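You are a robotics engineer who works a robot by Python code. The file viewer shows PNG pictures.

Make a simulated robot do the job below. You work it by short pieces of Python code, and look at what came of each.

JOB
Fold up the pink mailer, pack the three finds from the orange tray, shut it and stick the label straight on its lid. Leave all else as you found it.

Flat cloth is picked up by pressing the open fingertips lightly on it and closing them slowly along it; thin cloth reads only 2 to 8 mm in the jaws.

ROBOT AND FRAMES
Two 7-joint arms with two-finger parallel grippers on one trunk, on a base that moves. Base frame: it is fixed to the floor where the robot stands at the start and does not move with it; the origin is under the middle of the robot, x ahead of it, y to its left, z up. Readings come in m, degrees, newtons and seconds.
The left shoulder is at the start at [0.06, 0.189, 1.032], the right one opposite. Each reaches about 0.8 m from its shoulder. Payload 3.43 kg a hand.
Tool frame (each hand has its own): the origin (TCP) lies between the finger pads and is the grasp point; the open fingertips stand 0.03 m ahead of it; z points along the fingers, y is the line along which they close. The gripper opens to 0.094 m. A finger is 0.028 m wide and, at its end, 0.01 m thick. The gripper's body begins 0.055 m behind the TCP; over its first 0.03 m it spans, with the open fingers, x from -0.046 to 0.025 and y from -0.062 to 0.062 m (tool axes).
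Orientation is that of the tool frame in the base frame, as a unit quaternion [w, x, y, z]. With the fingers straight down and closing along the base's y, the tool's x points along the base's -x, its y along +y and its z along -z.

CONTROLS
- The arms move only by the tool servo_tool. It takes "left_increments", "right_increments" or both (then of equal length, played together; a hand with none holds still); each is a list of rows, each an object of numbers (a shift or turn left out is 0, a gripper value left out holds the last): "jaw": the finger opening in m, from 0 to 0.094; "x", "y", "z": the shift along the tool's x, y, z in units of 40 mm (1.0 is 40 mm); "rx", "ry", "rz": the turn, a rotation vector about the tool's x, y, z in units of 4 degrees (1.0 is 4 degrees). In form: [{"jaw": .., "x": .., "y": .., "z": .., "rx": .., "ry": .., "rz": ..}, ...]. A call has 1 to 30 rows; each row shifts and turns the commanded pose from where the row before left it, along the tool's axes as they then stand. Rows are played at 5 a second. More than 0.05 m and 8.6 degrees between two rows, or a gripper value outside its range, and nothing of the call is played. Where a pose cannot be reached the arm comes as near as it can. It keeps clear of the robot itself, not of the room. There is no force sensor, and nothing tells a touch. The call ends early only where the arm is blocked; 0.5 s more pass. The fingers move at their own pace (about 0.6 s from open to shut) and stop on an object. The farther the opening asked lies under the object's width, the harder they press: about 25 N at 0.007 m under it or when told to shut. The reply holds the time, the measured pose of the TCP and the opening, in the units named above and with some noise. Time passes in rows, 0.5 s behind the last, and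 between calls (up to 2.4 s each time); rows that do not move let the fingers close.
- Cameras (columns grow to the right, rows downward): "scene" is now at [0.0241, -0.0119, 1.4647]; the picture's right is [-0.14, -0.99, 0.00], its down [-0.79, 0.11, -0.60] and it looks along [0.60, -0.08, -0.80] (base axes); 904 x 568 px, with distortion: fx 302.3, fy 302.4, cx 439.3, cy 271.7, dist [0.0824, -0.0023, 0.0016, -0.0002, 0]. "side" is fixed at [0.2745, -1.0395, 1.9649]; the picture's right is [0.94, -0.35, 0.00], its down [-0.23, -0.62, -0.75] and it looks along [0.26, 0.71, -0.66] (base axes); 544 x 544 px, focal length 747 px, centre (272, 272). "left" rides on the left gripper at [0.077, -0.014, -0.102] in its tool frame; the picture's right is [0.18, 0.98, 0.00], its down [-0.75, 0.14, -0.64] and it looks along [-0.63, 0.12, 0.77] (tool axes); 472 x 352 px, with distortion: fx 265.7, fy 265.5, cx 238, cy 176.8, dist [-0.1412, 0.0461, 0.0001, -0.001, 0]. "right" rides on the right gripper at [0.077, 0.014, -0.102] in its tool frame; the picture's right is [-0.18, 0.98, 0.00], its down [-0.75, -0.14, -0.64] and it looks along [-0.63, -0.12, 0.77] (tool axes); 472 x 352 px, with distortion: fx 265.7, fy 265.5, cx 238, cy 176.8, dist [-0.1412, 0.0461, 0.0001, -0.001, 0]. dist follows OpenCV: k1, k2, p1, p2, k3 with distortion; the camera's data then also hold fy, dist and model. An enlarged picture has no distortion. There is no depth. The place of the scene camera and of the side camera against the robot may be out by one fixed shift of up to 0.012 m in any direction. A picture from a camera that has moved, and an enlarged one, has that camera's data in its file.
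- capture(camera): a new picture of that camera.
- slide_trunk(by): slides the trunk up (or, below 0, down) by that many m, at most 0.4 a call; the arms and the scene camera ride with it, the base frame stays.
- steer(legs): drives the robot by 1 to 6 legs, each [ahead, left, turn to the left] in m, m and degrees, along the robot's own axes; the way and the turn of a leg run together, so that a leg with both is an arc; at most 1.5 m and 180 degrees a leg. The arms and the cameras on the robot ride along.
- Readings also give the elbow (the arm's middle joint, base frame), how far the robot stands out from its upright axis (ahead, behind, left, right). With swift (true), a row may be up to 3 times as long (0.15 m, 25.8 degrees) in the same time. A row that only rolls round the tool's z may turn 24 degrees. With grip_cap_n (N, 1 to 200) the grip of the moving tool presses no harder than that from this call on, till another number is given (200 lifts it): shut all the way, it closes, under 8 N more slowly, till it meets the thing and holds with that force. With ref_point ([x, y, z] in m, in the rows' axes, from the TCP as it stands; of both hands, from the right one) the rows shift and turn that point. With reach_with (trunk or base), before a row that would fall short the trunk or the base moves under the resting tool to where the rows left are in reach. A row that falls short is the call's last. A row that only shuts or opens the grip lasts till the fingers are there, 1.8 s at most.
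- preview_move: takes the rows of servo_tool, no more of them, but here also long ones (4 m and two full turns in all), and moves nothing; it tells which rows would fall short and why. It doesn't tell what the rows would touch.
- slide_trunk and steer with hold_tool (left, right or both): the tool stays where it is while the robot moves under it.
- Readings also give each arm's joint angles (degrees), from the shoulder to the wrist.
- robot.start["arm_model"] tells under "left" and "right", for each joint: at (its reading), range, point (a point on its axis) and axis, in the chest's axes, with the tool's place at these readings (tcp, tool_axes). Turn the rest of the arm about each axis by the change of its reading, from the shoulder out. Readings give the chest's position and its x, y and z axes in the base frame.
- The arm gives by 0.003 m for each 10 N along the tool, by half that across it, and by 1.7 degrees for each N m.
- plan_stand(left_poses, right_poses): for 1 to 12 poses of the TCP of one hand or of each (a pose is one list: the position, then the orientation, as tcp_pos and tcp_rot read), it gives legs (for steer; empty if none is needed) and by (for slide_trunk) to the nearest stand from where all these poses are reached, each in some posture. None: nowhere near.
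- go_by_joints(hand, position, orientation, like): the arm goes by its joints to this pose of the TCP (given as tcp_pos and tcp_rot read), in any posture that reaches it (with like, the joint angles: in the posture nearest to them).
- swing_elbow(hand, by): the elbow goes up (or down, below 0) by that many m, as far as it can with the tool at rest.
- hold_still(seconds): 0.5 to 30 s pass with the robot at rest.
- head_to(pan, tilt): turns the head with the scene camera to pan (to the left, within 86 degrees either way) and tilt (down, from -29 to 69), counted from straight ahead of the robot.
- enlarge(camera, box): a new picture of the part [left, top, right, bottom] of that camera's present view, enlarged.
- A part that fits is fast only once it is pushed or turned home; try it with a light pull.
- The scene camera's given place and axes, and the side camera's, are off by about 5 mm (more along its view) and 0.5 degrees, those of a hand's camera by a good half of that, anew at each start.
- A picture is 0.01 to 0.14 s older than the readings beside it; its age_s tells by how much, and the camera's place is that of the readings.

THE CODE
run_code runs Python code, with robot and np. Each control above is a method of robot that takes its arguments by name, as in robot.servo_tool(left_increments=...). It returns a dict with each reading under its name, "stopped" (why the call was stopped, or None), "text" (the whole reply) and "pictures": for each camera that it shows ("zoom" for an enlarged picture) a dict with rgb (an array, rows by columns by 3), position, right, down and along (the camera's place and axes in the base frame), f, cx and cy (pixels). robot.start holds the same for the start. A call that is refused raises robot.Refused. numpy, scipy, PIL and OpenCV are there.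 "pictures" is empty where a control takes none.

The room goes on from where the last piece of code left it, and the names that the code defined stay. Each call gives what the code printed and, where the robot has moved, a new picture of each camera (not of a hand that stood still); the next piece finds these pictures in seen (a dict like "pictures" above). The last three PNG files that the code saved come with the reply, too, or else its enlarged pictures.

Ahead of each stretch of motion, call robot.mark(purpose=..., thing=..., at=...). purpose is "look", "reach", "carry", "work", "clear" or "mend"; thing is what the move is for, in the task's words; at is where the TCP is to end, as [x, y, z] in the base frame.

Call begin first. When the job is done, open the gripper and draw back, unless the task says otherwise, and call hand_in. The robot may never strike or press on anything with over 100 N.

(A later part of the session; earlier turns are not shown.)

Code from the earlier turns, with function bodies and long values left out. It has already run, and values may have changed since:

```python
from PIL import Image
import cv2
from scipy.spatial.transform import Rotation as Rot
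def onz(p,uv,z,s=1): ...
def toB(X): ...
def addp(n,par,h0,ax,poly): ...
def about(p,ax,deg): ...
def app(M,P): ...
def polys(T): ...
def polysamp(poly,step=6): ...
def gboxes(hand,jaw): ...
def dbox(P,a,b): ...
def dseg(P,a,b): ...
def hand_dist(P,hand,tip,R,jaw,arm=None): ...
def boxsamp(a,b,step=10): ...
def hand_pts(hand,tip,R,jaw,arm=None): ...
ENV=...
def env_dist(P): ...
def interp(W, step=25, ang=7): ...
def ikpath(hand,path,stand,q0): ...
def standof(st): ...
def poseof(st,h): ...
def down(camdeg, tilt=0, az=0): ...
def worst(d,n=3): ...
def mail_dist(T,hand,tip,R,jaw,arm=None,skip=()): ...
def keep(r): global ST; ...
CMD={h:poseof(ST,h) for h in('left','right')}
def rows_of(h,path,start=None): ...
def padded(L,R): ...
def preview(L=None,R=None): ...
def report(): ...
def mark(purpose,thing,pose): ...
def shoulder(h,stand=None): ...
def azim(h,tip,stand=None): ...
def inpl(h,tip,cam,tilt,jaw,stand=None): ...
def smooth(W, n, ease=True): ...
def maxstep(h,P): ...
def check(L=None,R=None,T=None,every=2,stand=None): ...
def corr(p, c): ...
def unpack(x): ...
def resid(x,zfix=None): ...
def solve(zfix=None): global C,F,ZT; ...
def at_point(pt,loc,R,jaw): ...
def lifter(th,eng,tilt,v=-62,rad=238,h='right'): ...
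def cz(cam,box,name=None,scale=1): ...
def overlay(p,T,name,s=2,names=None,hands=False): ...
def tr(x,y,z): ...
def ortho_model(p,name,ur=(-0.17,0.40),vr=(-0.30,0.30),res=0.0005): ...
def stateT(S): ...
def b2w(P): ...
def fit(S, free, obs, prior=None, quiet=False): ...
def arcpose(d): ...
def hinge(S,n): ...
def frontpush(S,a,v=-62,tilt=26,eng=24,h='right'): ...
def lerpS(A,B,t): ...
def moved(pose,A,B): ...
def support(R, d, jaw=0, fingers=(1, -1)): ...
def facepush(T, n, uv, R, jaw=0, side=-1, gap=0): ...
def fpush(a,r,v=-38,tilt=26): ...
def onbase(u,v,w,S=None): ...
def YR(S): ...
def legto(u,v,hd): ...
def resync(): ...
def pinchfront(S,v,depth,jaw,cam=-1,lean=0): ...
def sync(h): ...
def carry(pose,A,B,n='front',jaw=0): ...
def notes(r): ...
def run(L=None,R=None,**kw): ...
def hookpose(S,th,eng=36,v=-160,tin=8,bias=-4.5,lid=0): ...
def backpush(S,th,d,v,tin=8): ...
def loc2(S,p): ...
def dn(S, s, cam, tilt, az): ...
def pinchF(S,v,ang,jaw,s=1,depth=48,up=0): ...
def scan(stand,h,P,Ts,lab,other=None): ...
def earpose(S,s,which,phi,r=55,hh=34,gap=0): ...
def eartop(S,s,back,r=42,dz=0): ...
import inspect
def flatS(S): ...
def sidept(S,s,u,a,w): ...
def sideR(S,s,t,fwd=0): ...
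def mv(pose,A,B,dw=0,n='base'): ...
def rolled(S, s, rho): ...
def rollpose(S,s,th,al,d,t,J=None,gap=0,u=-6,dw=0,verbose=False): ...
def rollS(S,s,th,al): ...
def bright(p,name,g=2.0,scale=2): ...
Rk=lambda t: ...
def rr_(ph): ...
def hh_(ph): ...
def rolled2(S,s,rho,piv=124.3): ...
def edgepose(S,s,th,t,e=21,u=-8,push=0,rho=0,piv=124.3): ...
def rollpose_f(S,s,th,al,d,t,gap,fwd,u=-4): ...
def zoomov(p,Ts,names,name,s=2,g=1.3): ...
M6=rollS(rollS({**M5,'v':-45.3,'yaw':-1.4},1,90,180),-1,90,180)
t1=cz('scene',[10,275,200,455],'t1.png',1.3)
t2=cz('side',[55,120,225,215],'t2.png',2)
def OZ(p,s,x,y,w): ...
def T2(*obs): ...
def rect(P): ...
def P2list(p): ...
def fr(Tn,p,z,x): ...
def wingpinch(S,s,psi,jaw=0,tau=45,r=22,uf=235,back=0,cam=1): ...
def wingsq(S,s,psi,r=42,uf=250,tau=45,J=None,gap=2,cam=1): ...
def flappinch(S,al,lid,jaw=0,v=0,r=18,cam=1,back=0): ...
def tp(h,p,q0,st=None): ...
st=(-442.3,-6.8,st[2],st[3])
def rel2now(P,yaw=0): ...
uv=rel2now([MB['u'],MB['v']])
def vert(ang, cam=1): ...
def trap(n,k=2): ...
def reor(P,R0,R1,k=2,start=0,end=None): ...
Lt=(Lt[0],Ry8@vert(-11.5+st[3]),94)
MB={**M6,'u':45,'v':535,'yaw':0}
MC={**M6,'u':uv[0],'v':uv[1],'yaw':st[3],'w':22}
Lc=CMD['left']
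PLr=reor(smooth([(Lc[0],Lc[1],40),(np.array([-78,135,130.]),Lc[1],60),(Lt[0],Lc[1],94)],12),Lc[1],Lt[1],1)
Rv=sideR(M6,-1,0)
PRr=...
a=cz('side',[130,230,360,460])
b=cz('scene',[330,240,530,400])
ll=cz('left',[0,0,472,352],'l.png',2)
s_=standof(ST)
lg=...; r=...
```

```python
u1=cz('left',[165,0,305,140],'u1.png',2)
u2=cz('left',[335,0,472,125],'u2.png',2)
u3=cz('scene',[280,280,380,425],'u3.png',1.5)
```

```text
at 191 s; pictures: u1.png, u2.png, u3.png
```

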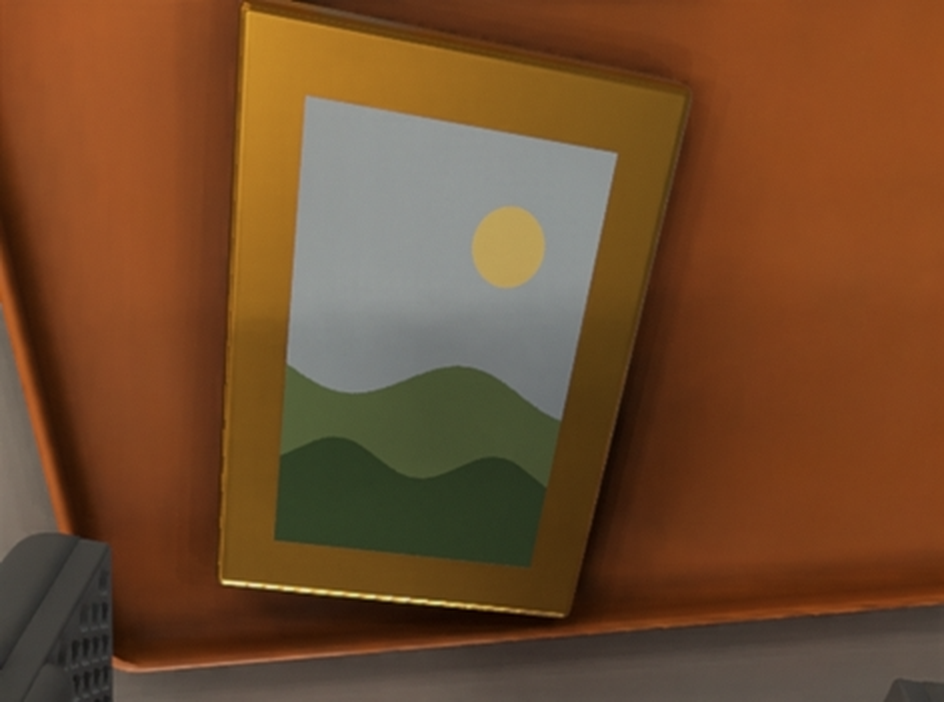

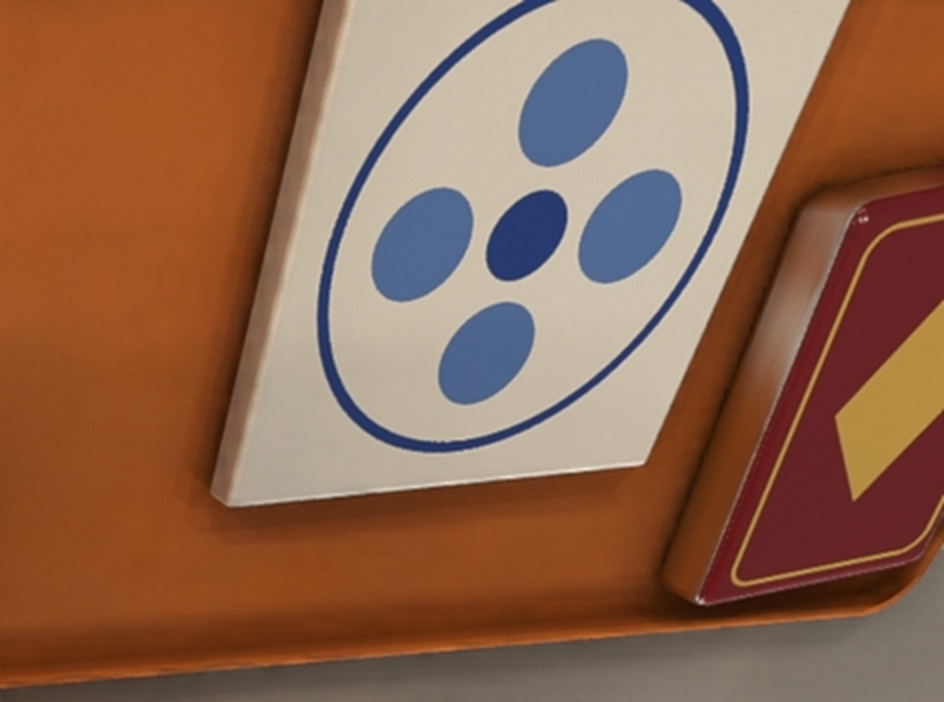

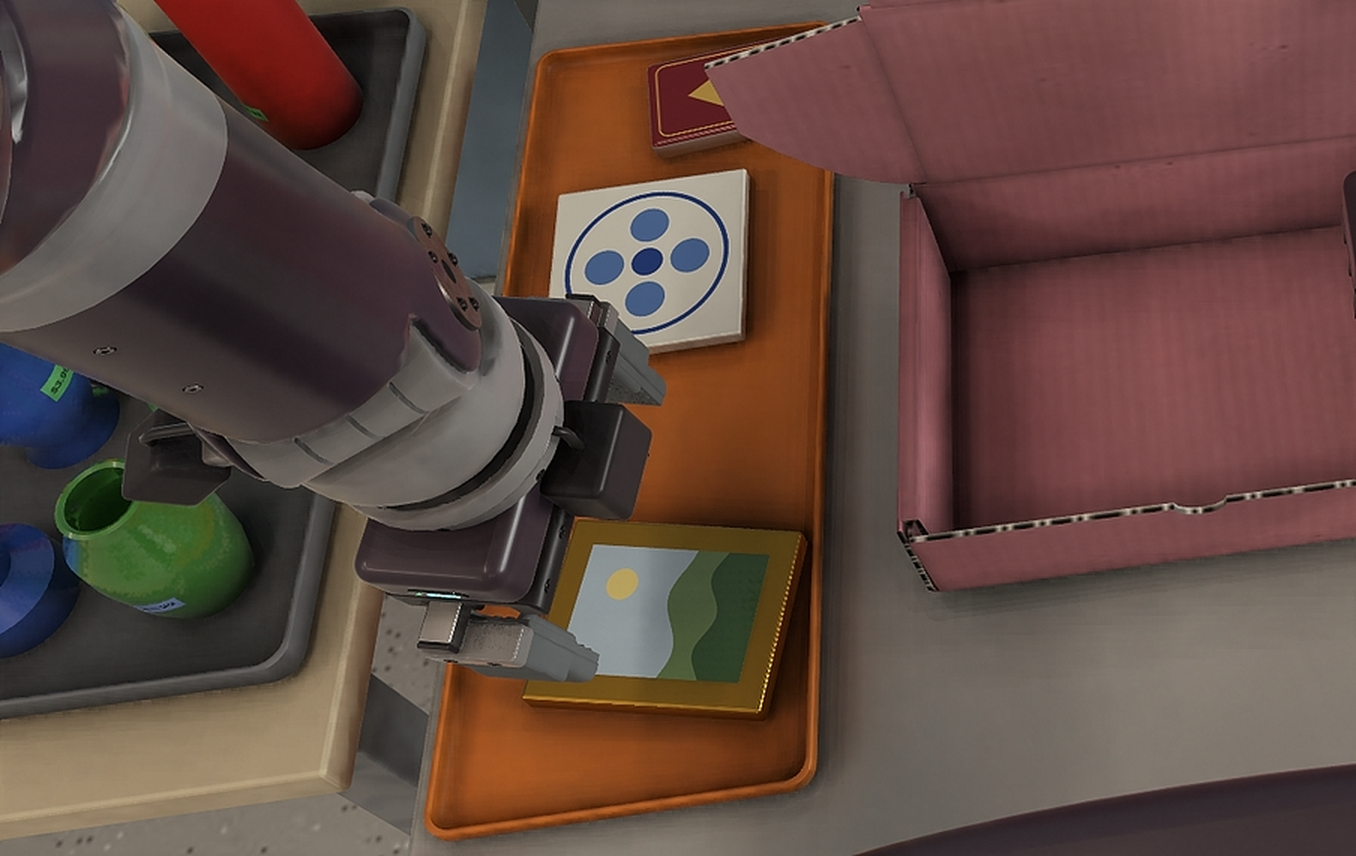

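```python
print('picture corners')
pc=[((u1,2,275,540),(u3,1.5,739,682),(t1,1.3,567,529),(t2,2,237,679)),
((u1,2,531,567),(u3,1.5,768,555),(t1,1.3,623,437),(t2,2,369,657)),
((u1,2,617,153),(u3,1.5,593,545),(t1,1.3,497,433),(t2,2,337,555))]
for q in pc: print(T2(*q[:2]),T2(*q[:3]),T2(*q))
print('sun',T2((u1,2,508,247),(u3,1.5,622,583)),T2((u1,2,508,247),(u3,1.5,622,583),(t1,1.3,508,461),(t2,2,304,585)))
print('tile dots')
for q in [((u2,2,527,235),(u3,1.5,647,261),(t1,1.3,617,227),(t2,2,645,478)),((u2,2,487,353),(u3,1.5,690,255),(t1,1.3,650,222),(t2,2,666,498)),((u2,2,422,244),(u3,1.5,645,298),(t1,1.3,604,254),(t2,2,602,491)),((u2,2,229,505),(u3,1.5,741,334),(t1,1.3,672,275),(t2,2,600,562)),((u2,2,645,463),(u3,1.5,747,170),(t1,1.3,717,159))]:
    print(T2(*q[:2]),T2(*q[:3]),T2(*q))
print('cards',T2((u2,2,836,416),(t1,1.3,705,113)),T2((u2,2,856,501),(t1,1.3,752,93)),T2((u2,2,864,208),(u3,1.5,652,146),(t1,1.3,653,143)))
print('tray corner',T2((u1,2,128,668),(u3,1.5,806,778)))
```

```text
picture corners
(array([-63.2, 741.8,  20.3]), [0.2, 0.2]) (array([-62.8, 741.7,  20.3]), [0.2, 0.6, 0.8]) (array([-63.3, 741.8,  21.6]), [0.6, 0.5, 1.5, 1.5])
(array([ -9. , 731.7,  21.5]), [0.4, 0.4]) (array([ -8.5, 731.5,  20.9]), [0.2, 0.8, 0.7]) (array([ -8.8, 731.5,  20.8]), [0.4, 0.6, 0.9, 0.9])
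(array([  6.3, 810.3,  21.4]), [0.3, 0.3]) (array([  6.9, 810.2,  20.7]), [0.2, 0.7, 0.7]) (array([  7. , 810.2,  21.4]), [0.3, 1.0, 0.7, 1.0])
sun (array([-13.3, 795.8,  21.3]), [0.0, 0.0]) (array([-13.1, 795.6,  21.3]), [0.2, 0.3, 1.0, 0.7])
tile dots
(array([149.8, 799.2,  19.9]), [0.0, 0.0]) (array([151.1, 799.2,  18.5]), [0.3, 0.7, 0.7]) (array([150.3, 799. ,  19.6]), [0.2, 0.5, 1.2, 0.8])
(array([150.7, 778.3,  19.6]), [0.2, 0.2]) (array([151.7, 778.2,  18.5]), [0.2, 0.7, 0.5]) (array([150.9, 778.1,  19.8]), [0.3, 0.5, 1.2, 1.0])
(array([129.3, 798.5,  19.4]), [0.1, 0.1]) (array([130. , 798.5,  18.9]), [0.4, 0.4, 0.7]) (array([129.2, 798.4,  20.1]), [0.5, 0.2, 1.2, 0.8])
(array([104.4, 750.9,  18.7]), [0.6, 0.6]) (array([106.9, 750.2,  15.8]), [0.6, 2.0, 1.7]) (array([106.2, 750.2,  17.1]), [0.1, 1.8, 2.4, 1.0])
(array([198.1, 753.3,  18.6]), [0.7, 0.7]) (array([199.5, 753. ,  17.1]), [0.8, 1.1, 0.5]) (array([199.5, 753. ,  17.1]), [0.8, 1.1, 0.5])
cards (array([232., 764.,  28.]), [1.9, 1.9]) (array([251.8, 743.1,  23. ]), [0.2, 0.2]) (array([218.9, 801.4,  19.8]), [0.6, 1.5, 1.0])
tray corner (array([-102.5,  712.1,   13.3]), [2.6, 2.6])
at 191 s; pictures: none, as the robot has not moved
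```

```python
def rectify(p,w,ur,vr,res=0.25,name=None,grid=10,g=1.0):
    us=np.arange(ur[1],ur[0],-res); vs=np.arange(vr[1],vr[0],-res)
    U,V=np.meshgrid(us,vs,indexing='ij')
    P=np.stack([U.ravel(),V.ravel(),np.full(U.size,w)],1)
    X=b2w(P); d=X-p['position']
    zc=d@p['along']; x=p['cx']+p['f']*(d@p['right'])/zc; y=p['cy']+p['f']*(d@p['down'])/zc
    im=cv2.remap(p['rgb'],(x-0.5).reshape(U.shape).astype(np.float32),(y-0.5).reshape(U.shape).astype(np.float32),cv2.INTER_CUBIC)
    im=np.clip(im*g,0,255).astype(np.uint8); raw=im.copy()
    if grid:
        for u in np.arange(np.ceil(ur[0]/grid)*grid,ur[1],grid):
            r_=int(round((ur[1]-u)/res)); cv2.line(im,(0,r_),(12,r_),(0,255,0),1); cv2.putText(im,str(int(u)),(14,r_+4),0,0.4,(0,255,0),1)
        for v in np.arange(np.ceil(vr[0]/grid)*grid,vr[1],grid):
            c_=int(round((vr[1]-v)/res)); cv2.line(im,(c_,0),(c_,12),(0,255,0),1); cv2.putText(im,str(int(v)),(c_-12,24),0,0.4,(0,255,0),1)
    if name: Image.fromarray(im).save(name)
    return raw
u4=cz('scene',[300,300,355,345]); u5=cz('left',[300,0,472,130])
r1=rectify(u4,19.5,(85,215),(735,865),0.15,'r1.png')
r2=rectify(u5,19.5,(85,215),(735,865),0.15,'r2.png')
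r3=rectify(t1,19.5,(85,215),(735,865),0.15,'r3.png')
```

```text
at 191 s; pictures: r1.png, r2.png, r3.png
```

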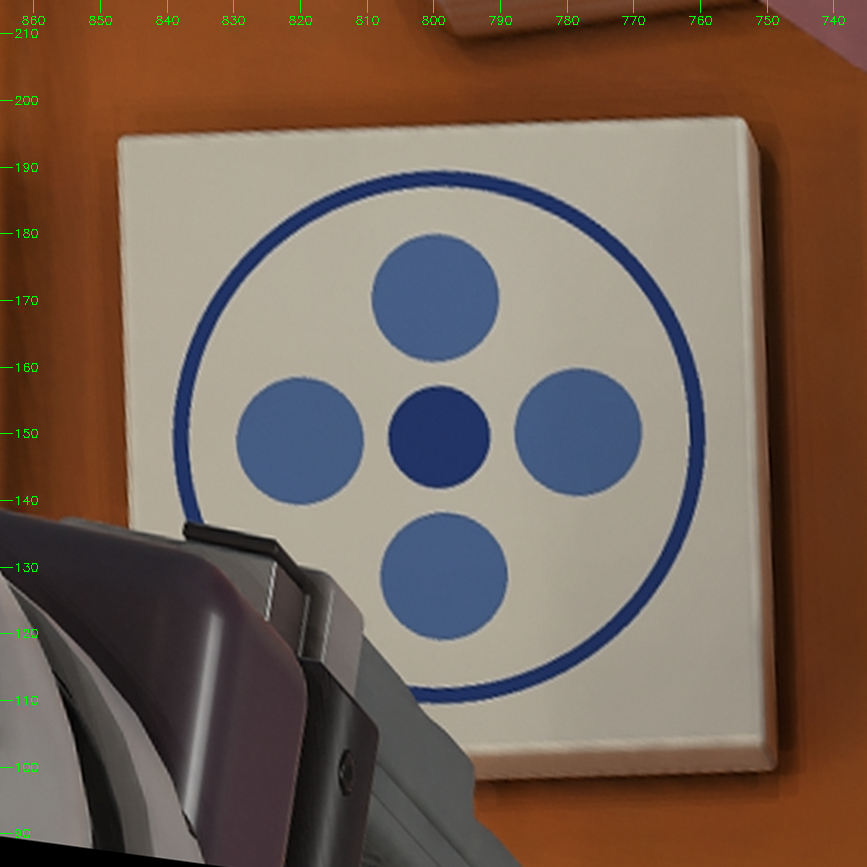

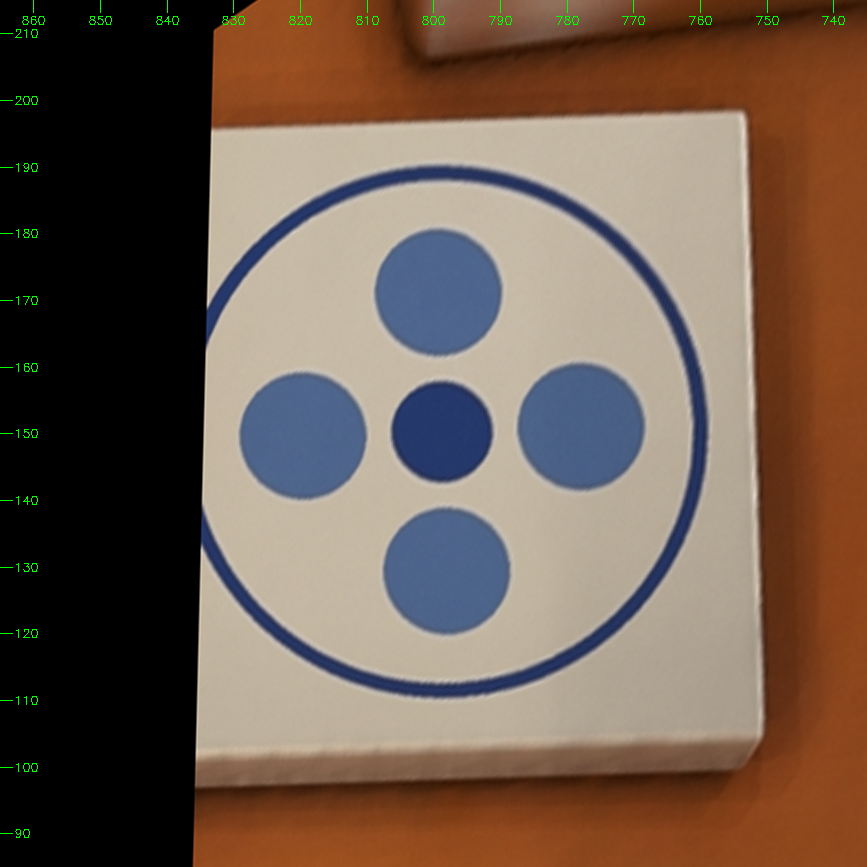

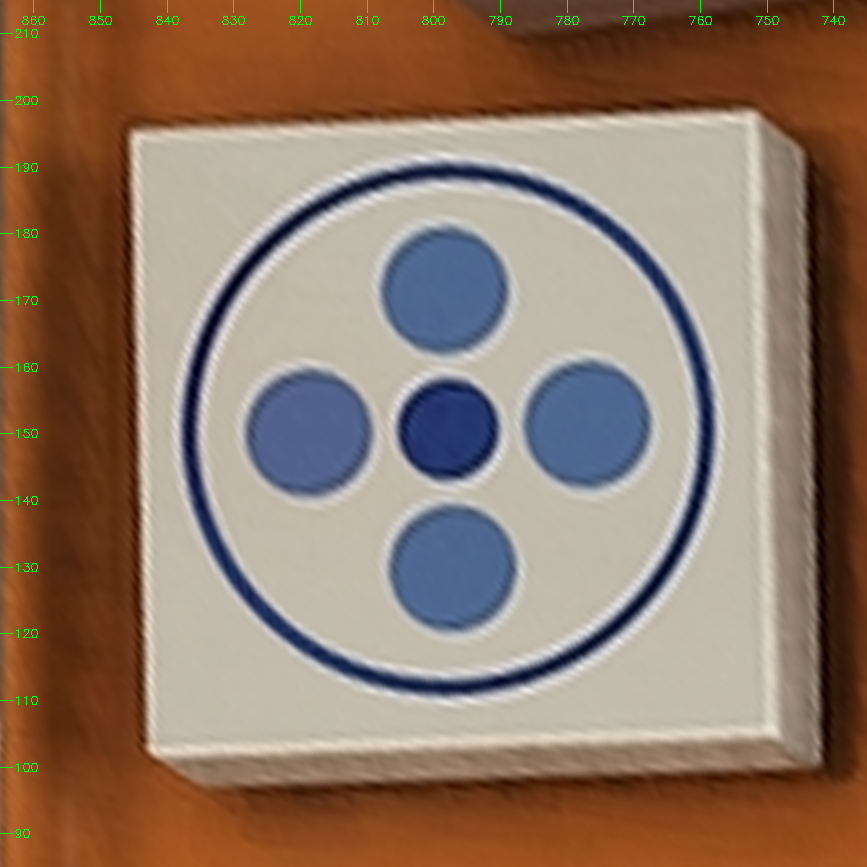

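```python
r1=rectify(t1,21,(-115,40),(695,850),0.18,'r1.png',g=1.3)
r2=rectify(t1,23,(190,310),(695,830),0.16,'r2.png',g=1.3)
r3=rectify(u5,23,(190,310),(695,830),0.16,'r3.png',g=1.3)
print(toB(t1['position']),toB(u5['position']),toB(u3['position']))
```

```text
[-419.9994  -20.1057  851.6147] [-50.7648 851.3642 266.3657] [-326.1907  523.3785  842.2137]
at 191 s; pictures: r1.png, r2.png, r3.png
```

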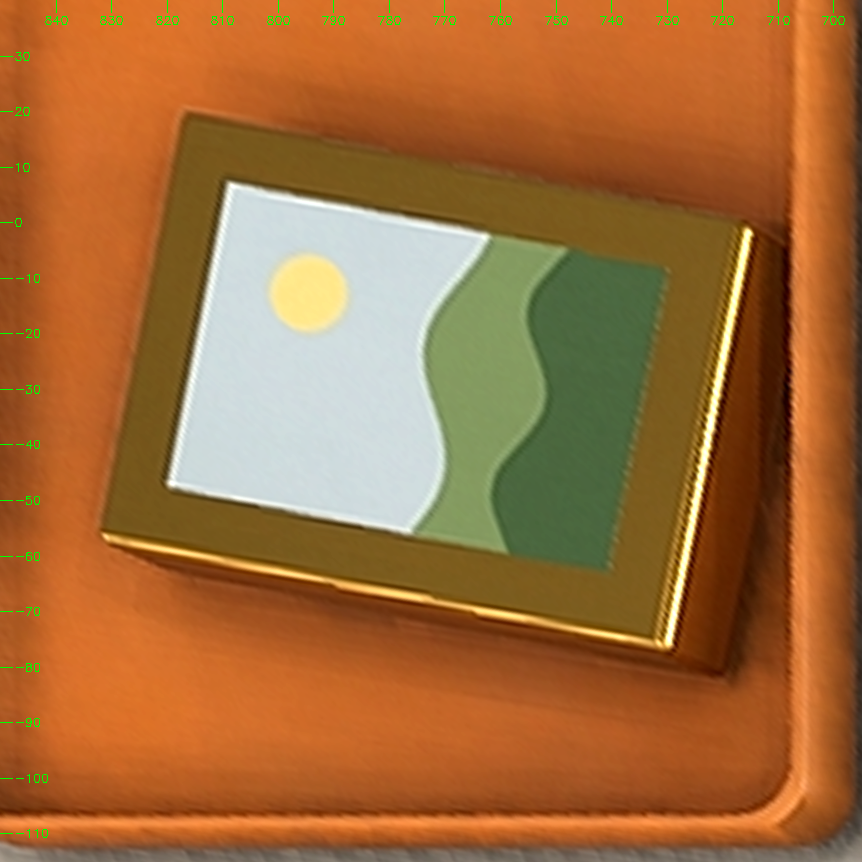

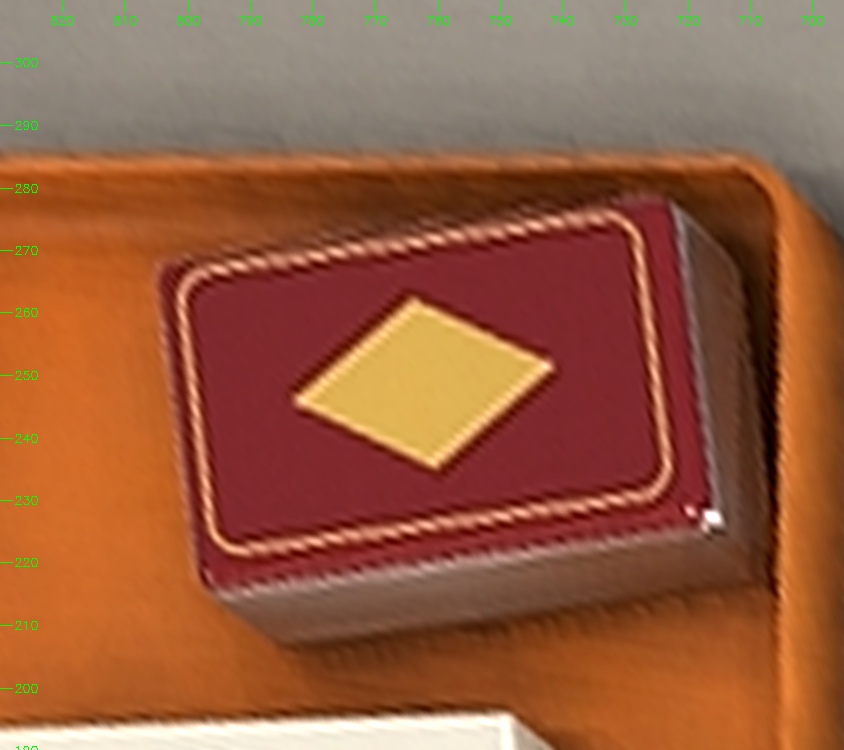

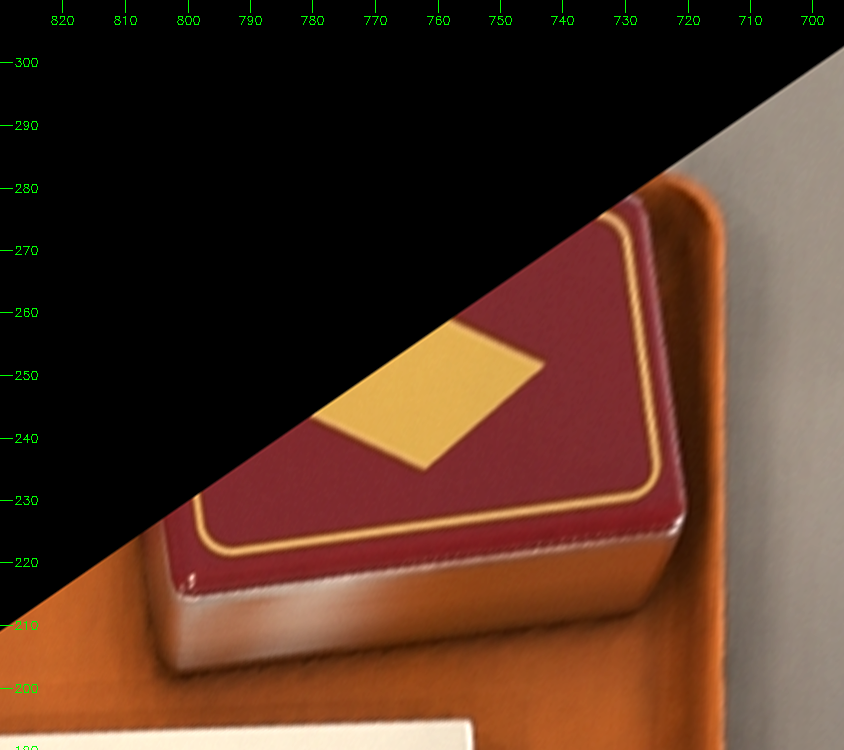

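```python
f1=cz('left',[100,90,190,170]); bright(f1,'f1.png',1.8,2)
f2=cz('left',[290,120,380,200]); bright(f2,'f2.png',1.8,2)
print(ST['left_opening'])
```

```text
0.0937
at 191 s; pictures: f1.png, f2.png
```

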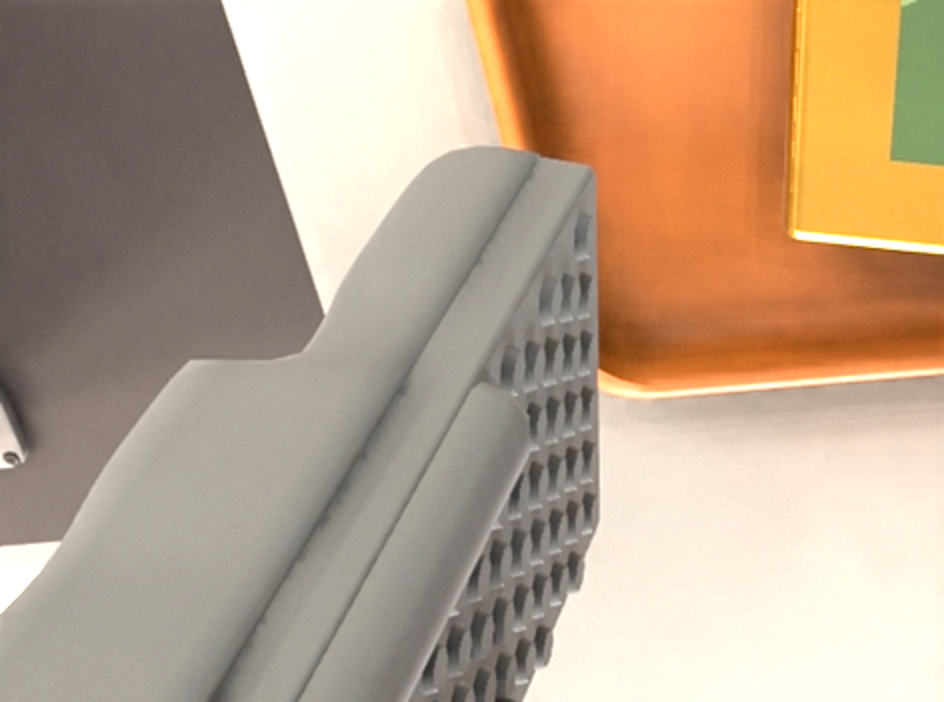

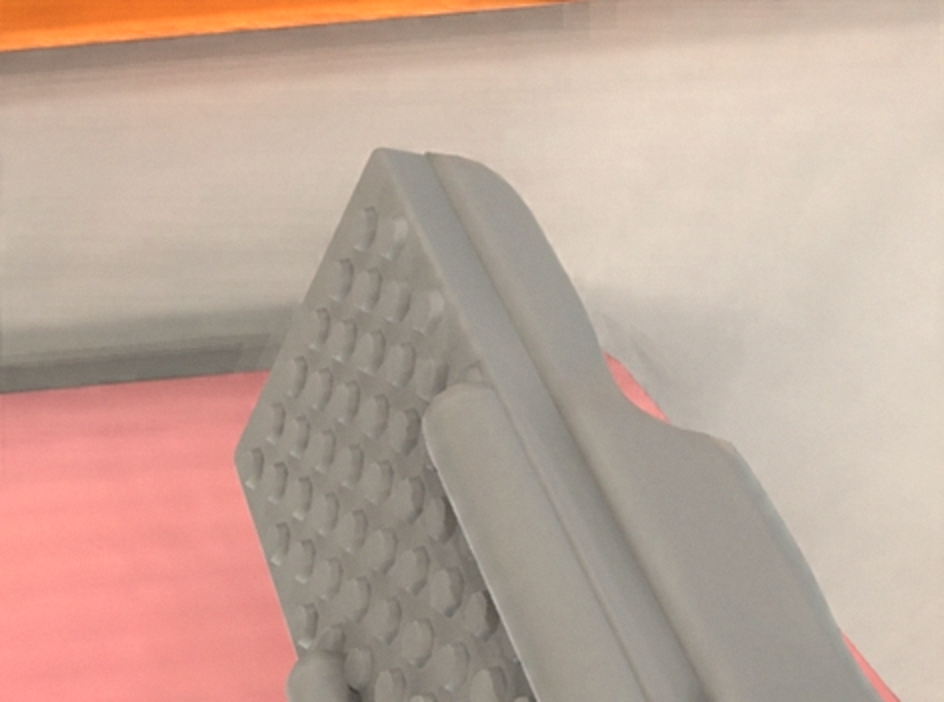

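```python
tipL,RL,_=poseof(ST,'left')
def intool(p,uv,s,axis=2,val=0):
    o=toB(p['position']); X=toB(onz(p,uv,p['position'][2]-0.1,s)); d=X-o
    o=RL.T@(o-tipL); d=RL.T@d
    t=(val-o[axis])/d[axis]; return (o+t*d).round(1)
print(intool(f1,(594,170),2),intool(f2,(377,149),2),intool(f1,(598,530),2),intool(f2,(236,462),2))
print('rails',intool(f1,(528,440),2,0,12),intool(f2,(424,425),2,0,12))
```

```text
[ 12.1 -46.5   0. ] [11.9 49.9  0. ] [-16.1 -46.6   0. ] [-16.1  50.1   0. ]
rails [ 12.  -42.7 -31.2] [ 12.   44.  -32.2]
at 191 s; pictures: none, as the robot has not moved
```

```python
ENV['tray']=((-107,708,0),(292,872,10)); ENV['ltable']=((-80,905,-30),(520,1600,24))
ENV['darktray']=((-40,915,24),(305,1400,55)); ENV['wares']=((-10,935,24),(225,1300,135)); ENV['wares2']=((-10,1000,24),(300,1300,260)); ENV['candle']=((220,935,24),(285,1010,215))
def tiltR(R,ax,deg): return Rot.from_rotvec(np.radians(deg)*np.array(ax,float)).as_matrix()@R
MB={**M6,'u':45,'v':535.7,'yaw':0}
Rc=CMD['right']; Lc=CMD['left']
RW=(np.array([-30,365,150.]),tiltR(vert(0,-1),(1,0,0),8),56)
PRs=[(Rc[0]+[0,0,dw],Rc[1],J) for dw,J in [(-5,0),(-13,0),(-19.5,0),(-21.8,0),(-21.8,0),(-21.8,38)]]
p=PRs[-1]
up=smooth([p,(p[0]+[0,0,40],p[1],40),(p[0]+[-6,-3,85],p[1],44),(np.array([5,392,140.]),p[1],52),(RW[0],p[1],56)],16)
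PRs+=reor(up,p[1],RW[1],1,start=3)
FG=(np.array([-29,774.7,11.8]),vert(-11.5),94)
PLs=reor(smooth([Lc,(FG[0]+[0,0,62],Lc[1],94),(FG[0]+[0,0,30],Lc[1],94)],8),Lc[1],FG[1],1)
check([Lc]*14+PLs,PRs,stateT(MB),2)
print(robot.preview_move(left_increments=rows_of('left',[Lc]*14+PLs),right_increments=rows_of('right',PRs))['text'])
```

```text
left maxstep (np.float64(18.0), np.float64(1.2))
right maxstep (np.float64(18.4), np.float64(7.5))
 0 | L [  11   -8   70  105   15    5 -128] e0 tray:116 spL/f+:107 outL/f+:107 | R [-12  60   2 116  -7   1  19] e0 label:35 outR/F-:-3 spR/F-:-3 | hh bbox:257
 2 | L [  11   -8   70  105   15    5 -128] e0 tray:116 spL/f+:107 outL/f+:107 | R [-12  59  10 110 -11   1  23] e0 table:25 outR/F-:-3 spR/F-:-3 | hh bbox:261
 4 | L [  11   -8   70  105   15    5 -128] e0 tray:116 spL/f+:107 outL/f+:107 | R [-12  58  11 109 -12   1  24] e0 table:23 outR/F-:-3 spR/F-:-3 | hh bbox:261
 6 | L [  11   -8   70  105   15    5 -128] e0 tray:116 spL/f+:107 outL/f+:107 | R [-12  59   9 111 -11   1  23] e0 label:24 outR/F-:16 spR/F-:16 | hh bbox:260
 8 | L [  11   -8   70  105   15    5 -128] e0 tray:116 spL/f+:107 outL/f+:107 | R [-12  59   3 116  -6   1  18] e0 label:24 outR/F-:16 spR/F-:16 | hh bbox:257
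10 | L [  11   -8   70  105   15    5 -128] e0 tray:116 spL/f+:107 outL/f+:107 | R [-11  52   8 116  16   2 -16] e0 label:19 spR/f+:13 inR/f+:13 | hh bbox:259
12 | L [  11   -8   70  105   15    5 -128] e0 tray:116 spL/f+:107 outL/f+:107 | R [-10  40  19 114  20   5 -36] e0 label:24 spR/f+:18 inR/f+:18 | hh bbox:257
14 | L [  11   -6   70  104   15    5 -127] e0 tray:112 spL/f+:104 outL/f+:104 | R [ -8  29  27 114  24   8 -57] e0 label:47 spR/f+:45 outR/f+:45 | hh bbox:264
16 | L [  11    1   69  100   11    5 -123] e0 tray:91 spL/f+:95 outL/f+:95 | R [ -4  18  38 113  29  11 -80] e0 label:68 spR/f+:63 outR/f+:63 | hh bbox:290
18 | L [  11   10   71   93    7    4 -120] e0 tray:58 outL/f+:91 spL/f+:91 | R [  -1   10   46  111   30   13 -100] e0 label:82 outR/f+:72 spR/f+:72 | hh elb:307
20 | L [  11   18   69   89    1    4 -113] e0 tray:37 spL/F+:90 outL/F+:90 | R [   2    5   52  109   29   16 -117] e0 label:91 outR/f-:79 spR/f-:79 | hh elb:319
21 | L [  11   20   68   89    0    4 -112] e0 tray:32 spL/bbox:87 outL/bbox:87 | R [   3    3   54  109   29   17 -121] e0 label:93 outR/f-:80 spR/f-:80 | hh elb:323
every row is in reach
at 191 s; pictures: scene, side
```

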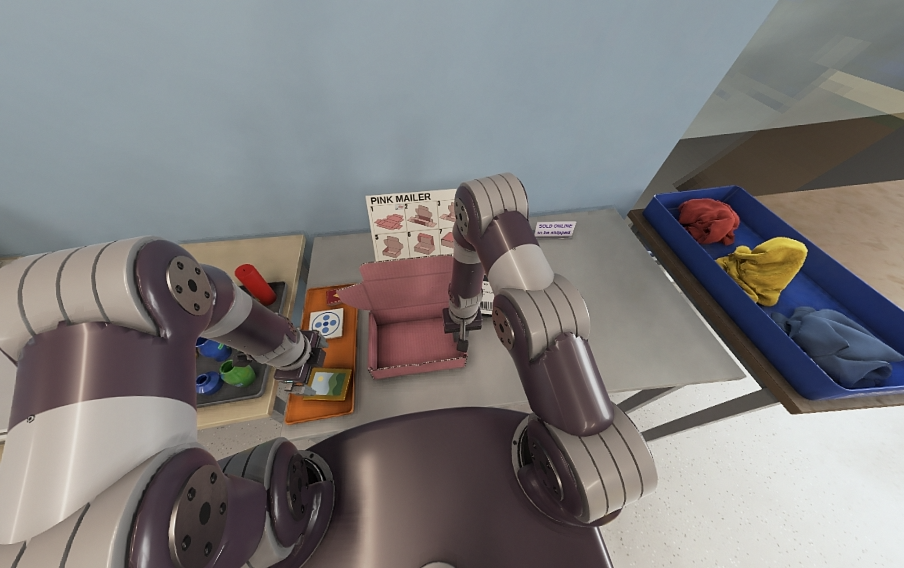

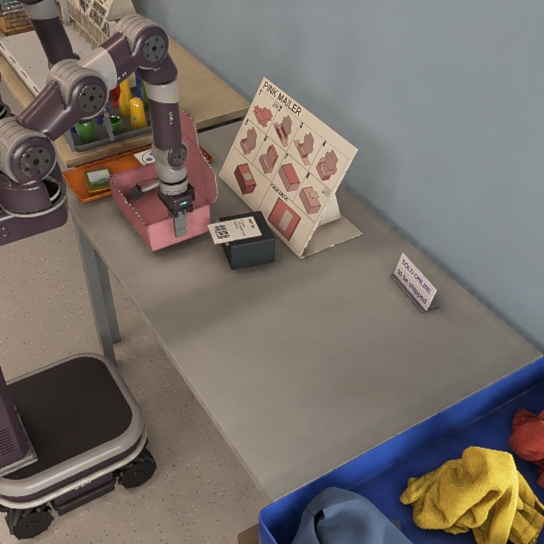

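```python
mark('carry','pink mailer',PRs[4])
run(None,PRs[:6])
mark('reach','picture frame',FG)
run([Lc]*8+PLs,PRs[6:])
b=cz('scene',[280,240,500,425]); overlay(b,stateT(MB),'c.png',1.3)
ll=cz('left',[0,0,472,352],'l.png',2)
r1=rectify(ll,21,(-100,40),(705,845),0.18,'r1.png',g=1.3)
```

```text
left tip [-32.  769.1 135.2] err [ 1.7 -0.6  0.4] rot [-0.1  0.2 -0.1] jaw 93.7 q [11.3, -7.8, 69.5, 105.2, 15.0, 5.3, -127.5]
right tip [ 40.7 415.9  21.4] err [ 1.7 -0.  -1.4] rot [ 0.1 -0.1  0. ] jaw 38.3 q [-11.8, 64.1, 0.3, 115.5, 0.9, -0.4, 11.0]
t 193.3 stand [-349.8  535.6  421.    -0. ] stopped None
left tip [-28.  774.4  41.3] err [ 1.  -0.3 -0.5] rot [0.1 0.3 0.1] jaw 93.7 q [10.7, 28.4, 53.5, 98.9, 6.7, -0.6, -118.8]
right tip [-29.5 364.6 149.6] err [ 0.5 -0.4 -0.4] rot [ 0.2 -0.2 -0.3] jaw 56.4 q [3.4, 5.2, 50.9, 110.6, 31.7, 15.8, -123.8]
t 197.1 stand [-351.   535.6  420.3   -0. ] stopped None
at 197 s; pictures: scene, right, left, side, c.png, l.png, r1.png
```

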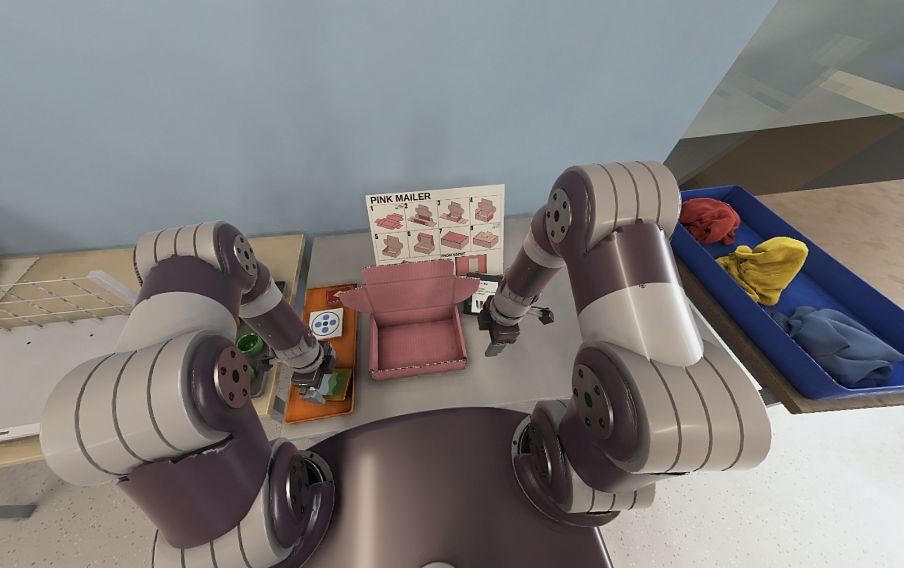

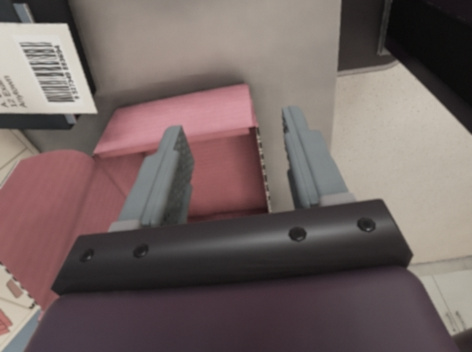

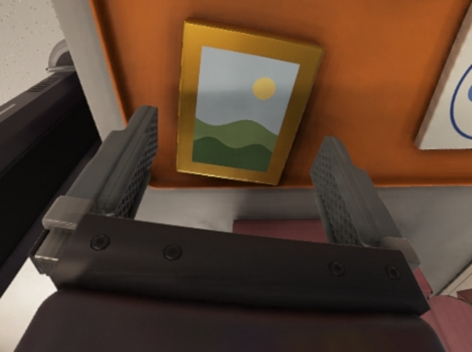

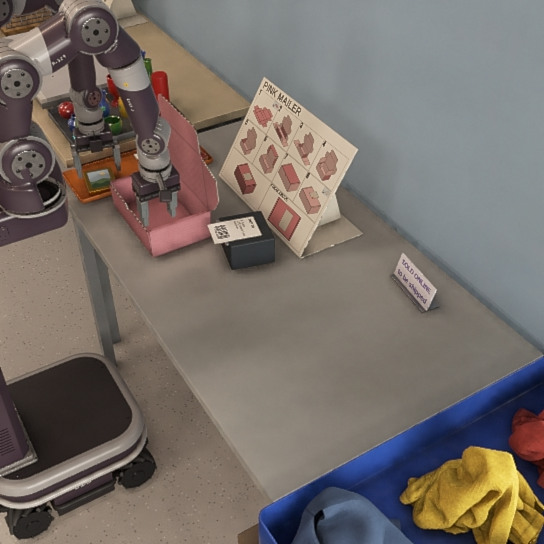

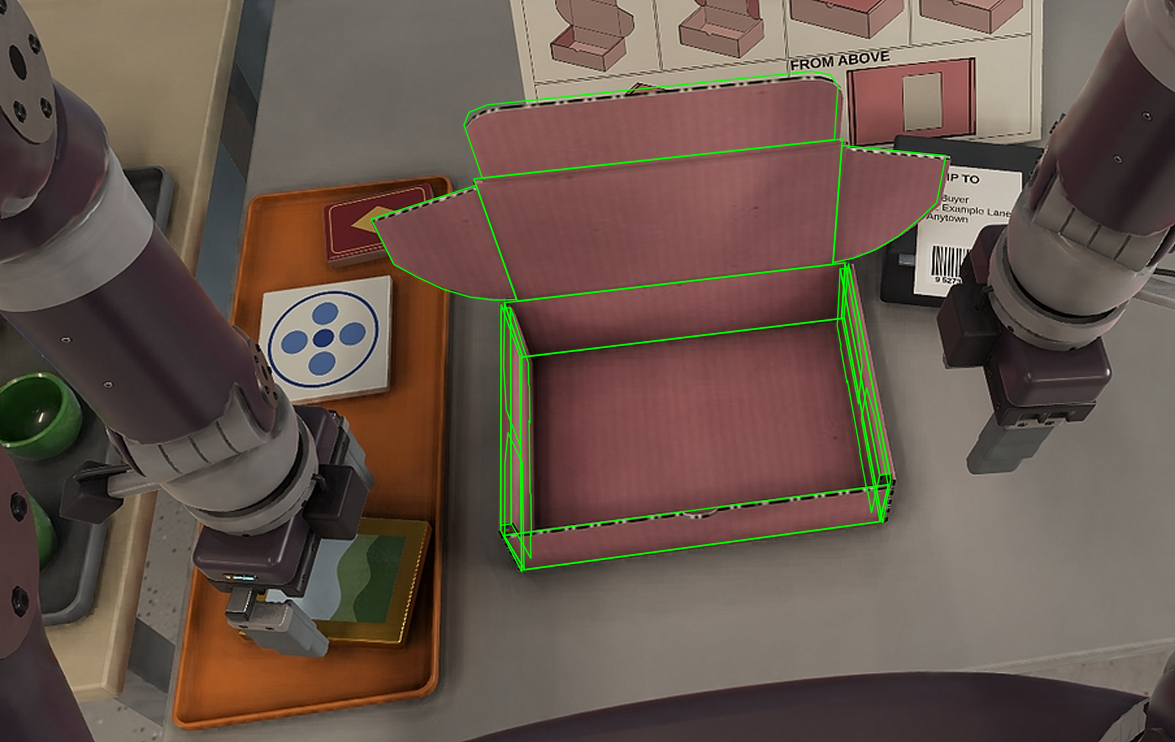

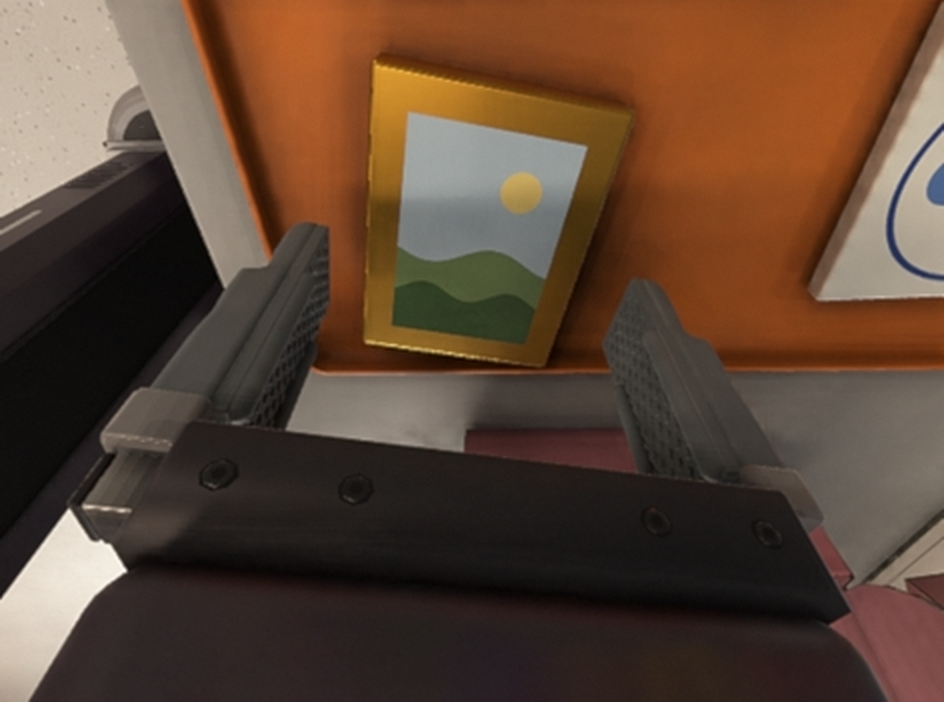

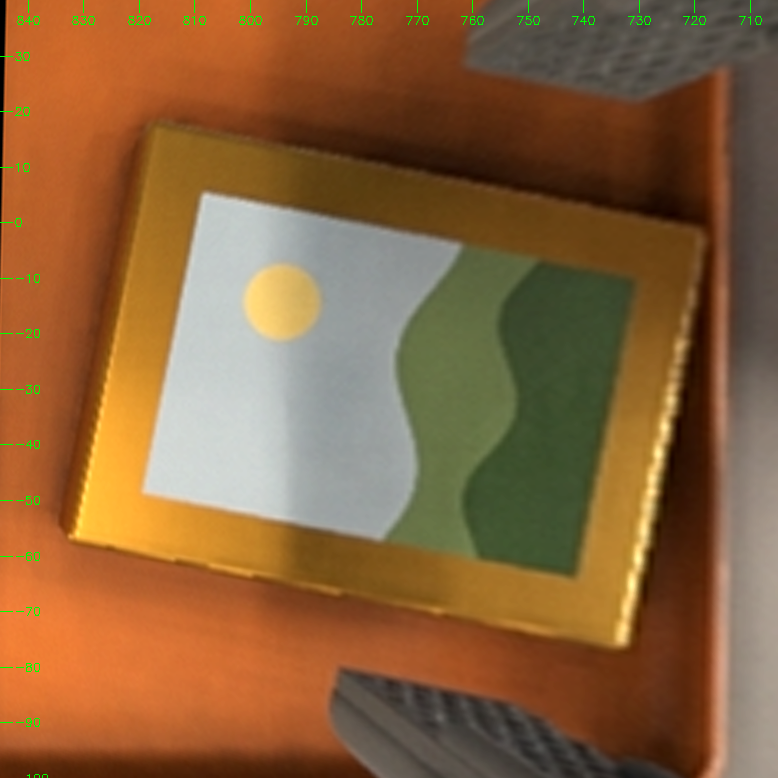

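```python
report()
```

```text
left tip [-28.  774.4  41.3] err [ 1.  -0.3 -0.5] rot [0.1 0.3 0.1] jaw 93.7 q [10.7, 28.4, 53.5, 98.9, 6.7, -0.6, -118.8]
right tip [-29.5 364.6 149.6] err [ 0.5 -0.4 -0.4] rot [ 0.2 -0.2 -0.3] jaw 56.4 q [3.4, 5.2, 50.9, 110.6, 31.7, 15.8, -123.8]
t 197.1 stand [-351.   535.6  420.3   -0. ] stopped None
at 197 s; pictures: none, as the robot has not moved
```

```python
a=cz('scene',[250,200,620,460],'a.png',1.3)
b=cz('side',[40,70,330,330],'b.png',1.5)
c=robot.capture(camera='left')['pictures']['left']; Image.fromarray(c['rgb']).resize((944,704),Image.BICUBIC).save('c.png')
```

```text
at 197 s; pictures: a.png, b.png, c.png
```

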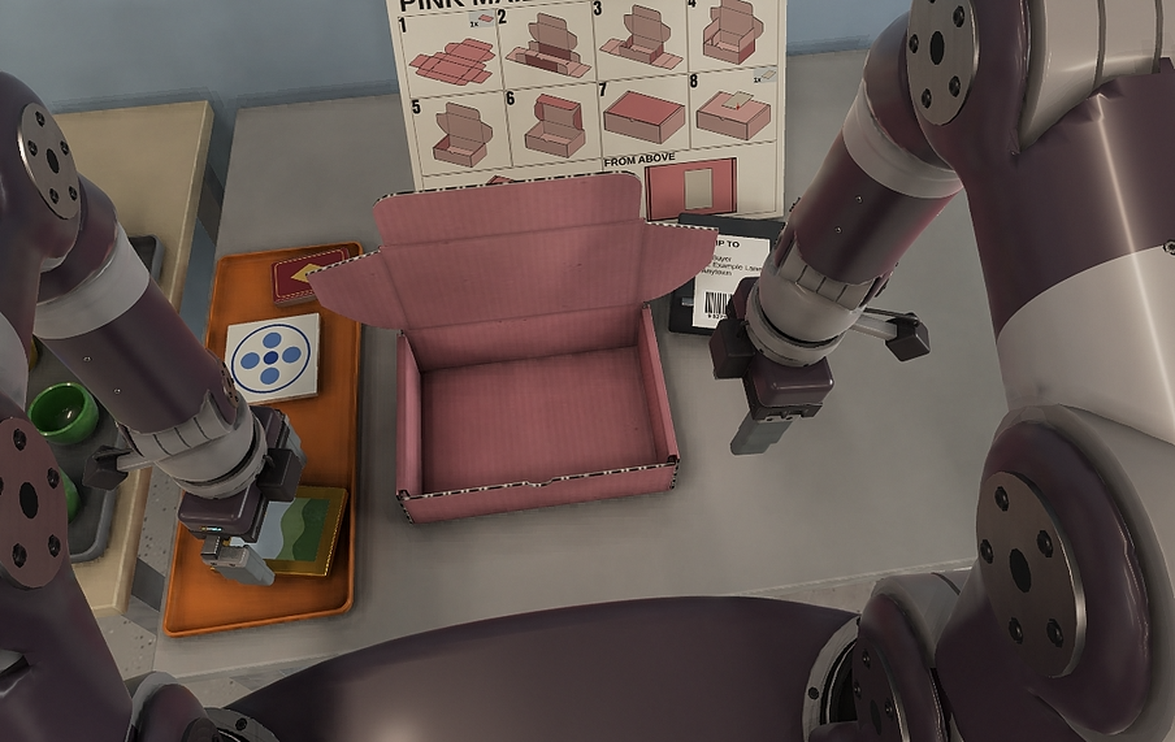

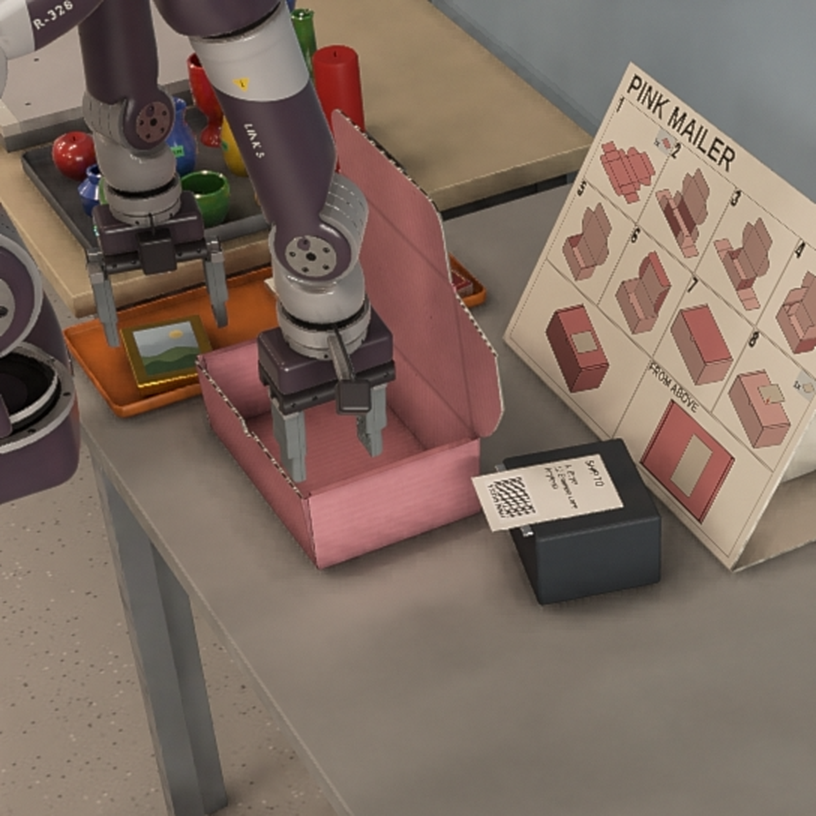

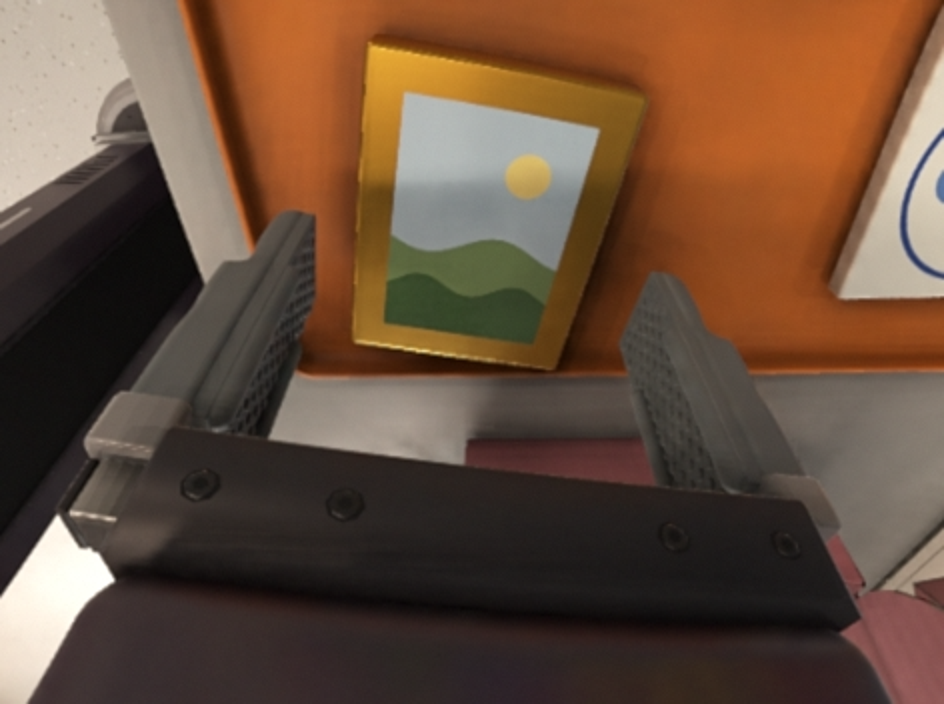

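```python
print(FG[0],FG[2])
p0=CMD['left']; 
P=[(p0[0]+(np.array(FG[0])-p0[0])*t,FG[1],j) for t,j in ((0.35,94),(0.75,94),(1,92),(1,92))]+[(np.array(FG[0]),FG[1],70)]
mark('reach','picture frame (find)',FG)
r=run(L=P)
c=robot.capture(camera='left')['pictures']['left']; Image.fromarray(c['rgb']).resize((944,704),Image.BICUBIC).save('c.png')
```

```text
[-29.  774.7  11.8] 94
left tip [-28.8 775.   10.4] err [ 0.2  0.3 -1.4] rot [-0.   0.3  0.1] jaw 79.5 q [11.0, 28.8, 63.4, 87.7, 3.7, 0.3, -116.2]
right tip [-29.4 364.8 149.8] err [ 0.6 -0.2 -0.2] rot [ 0.1 -0.1 -0.3] jaw 56.4 q [3.3, 5.8, 49.5, 111.6, 31.8, 15.7, -123.8]
t 198.7 stand [-349.   535.7  417.9   -0. ] stopped None
at 199 s; pictures: scene, left, side, c.png
```

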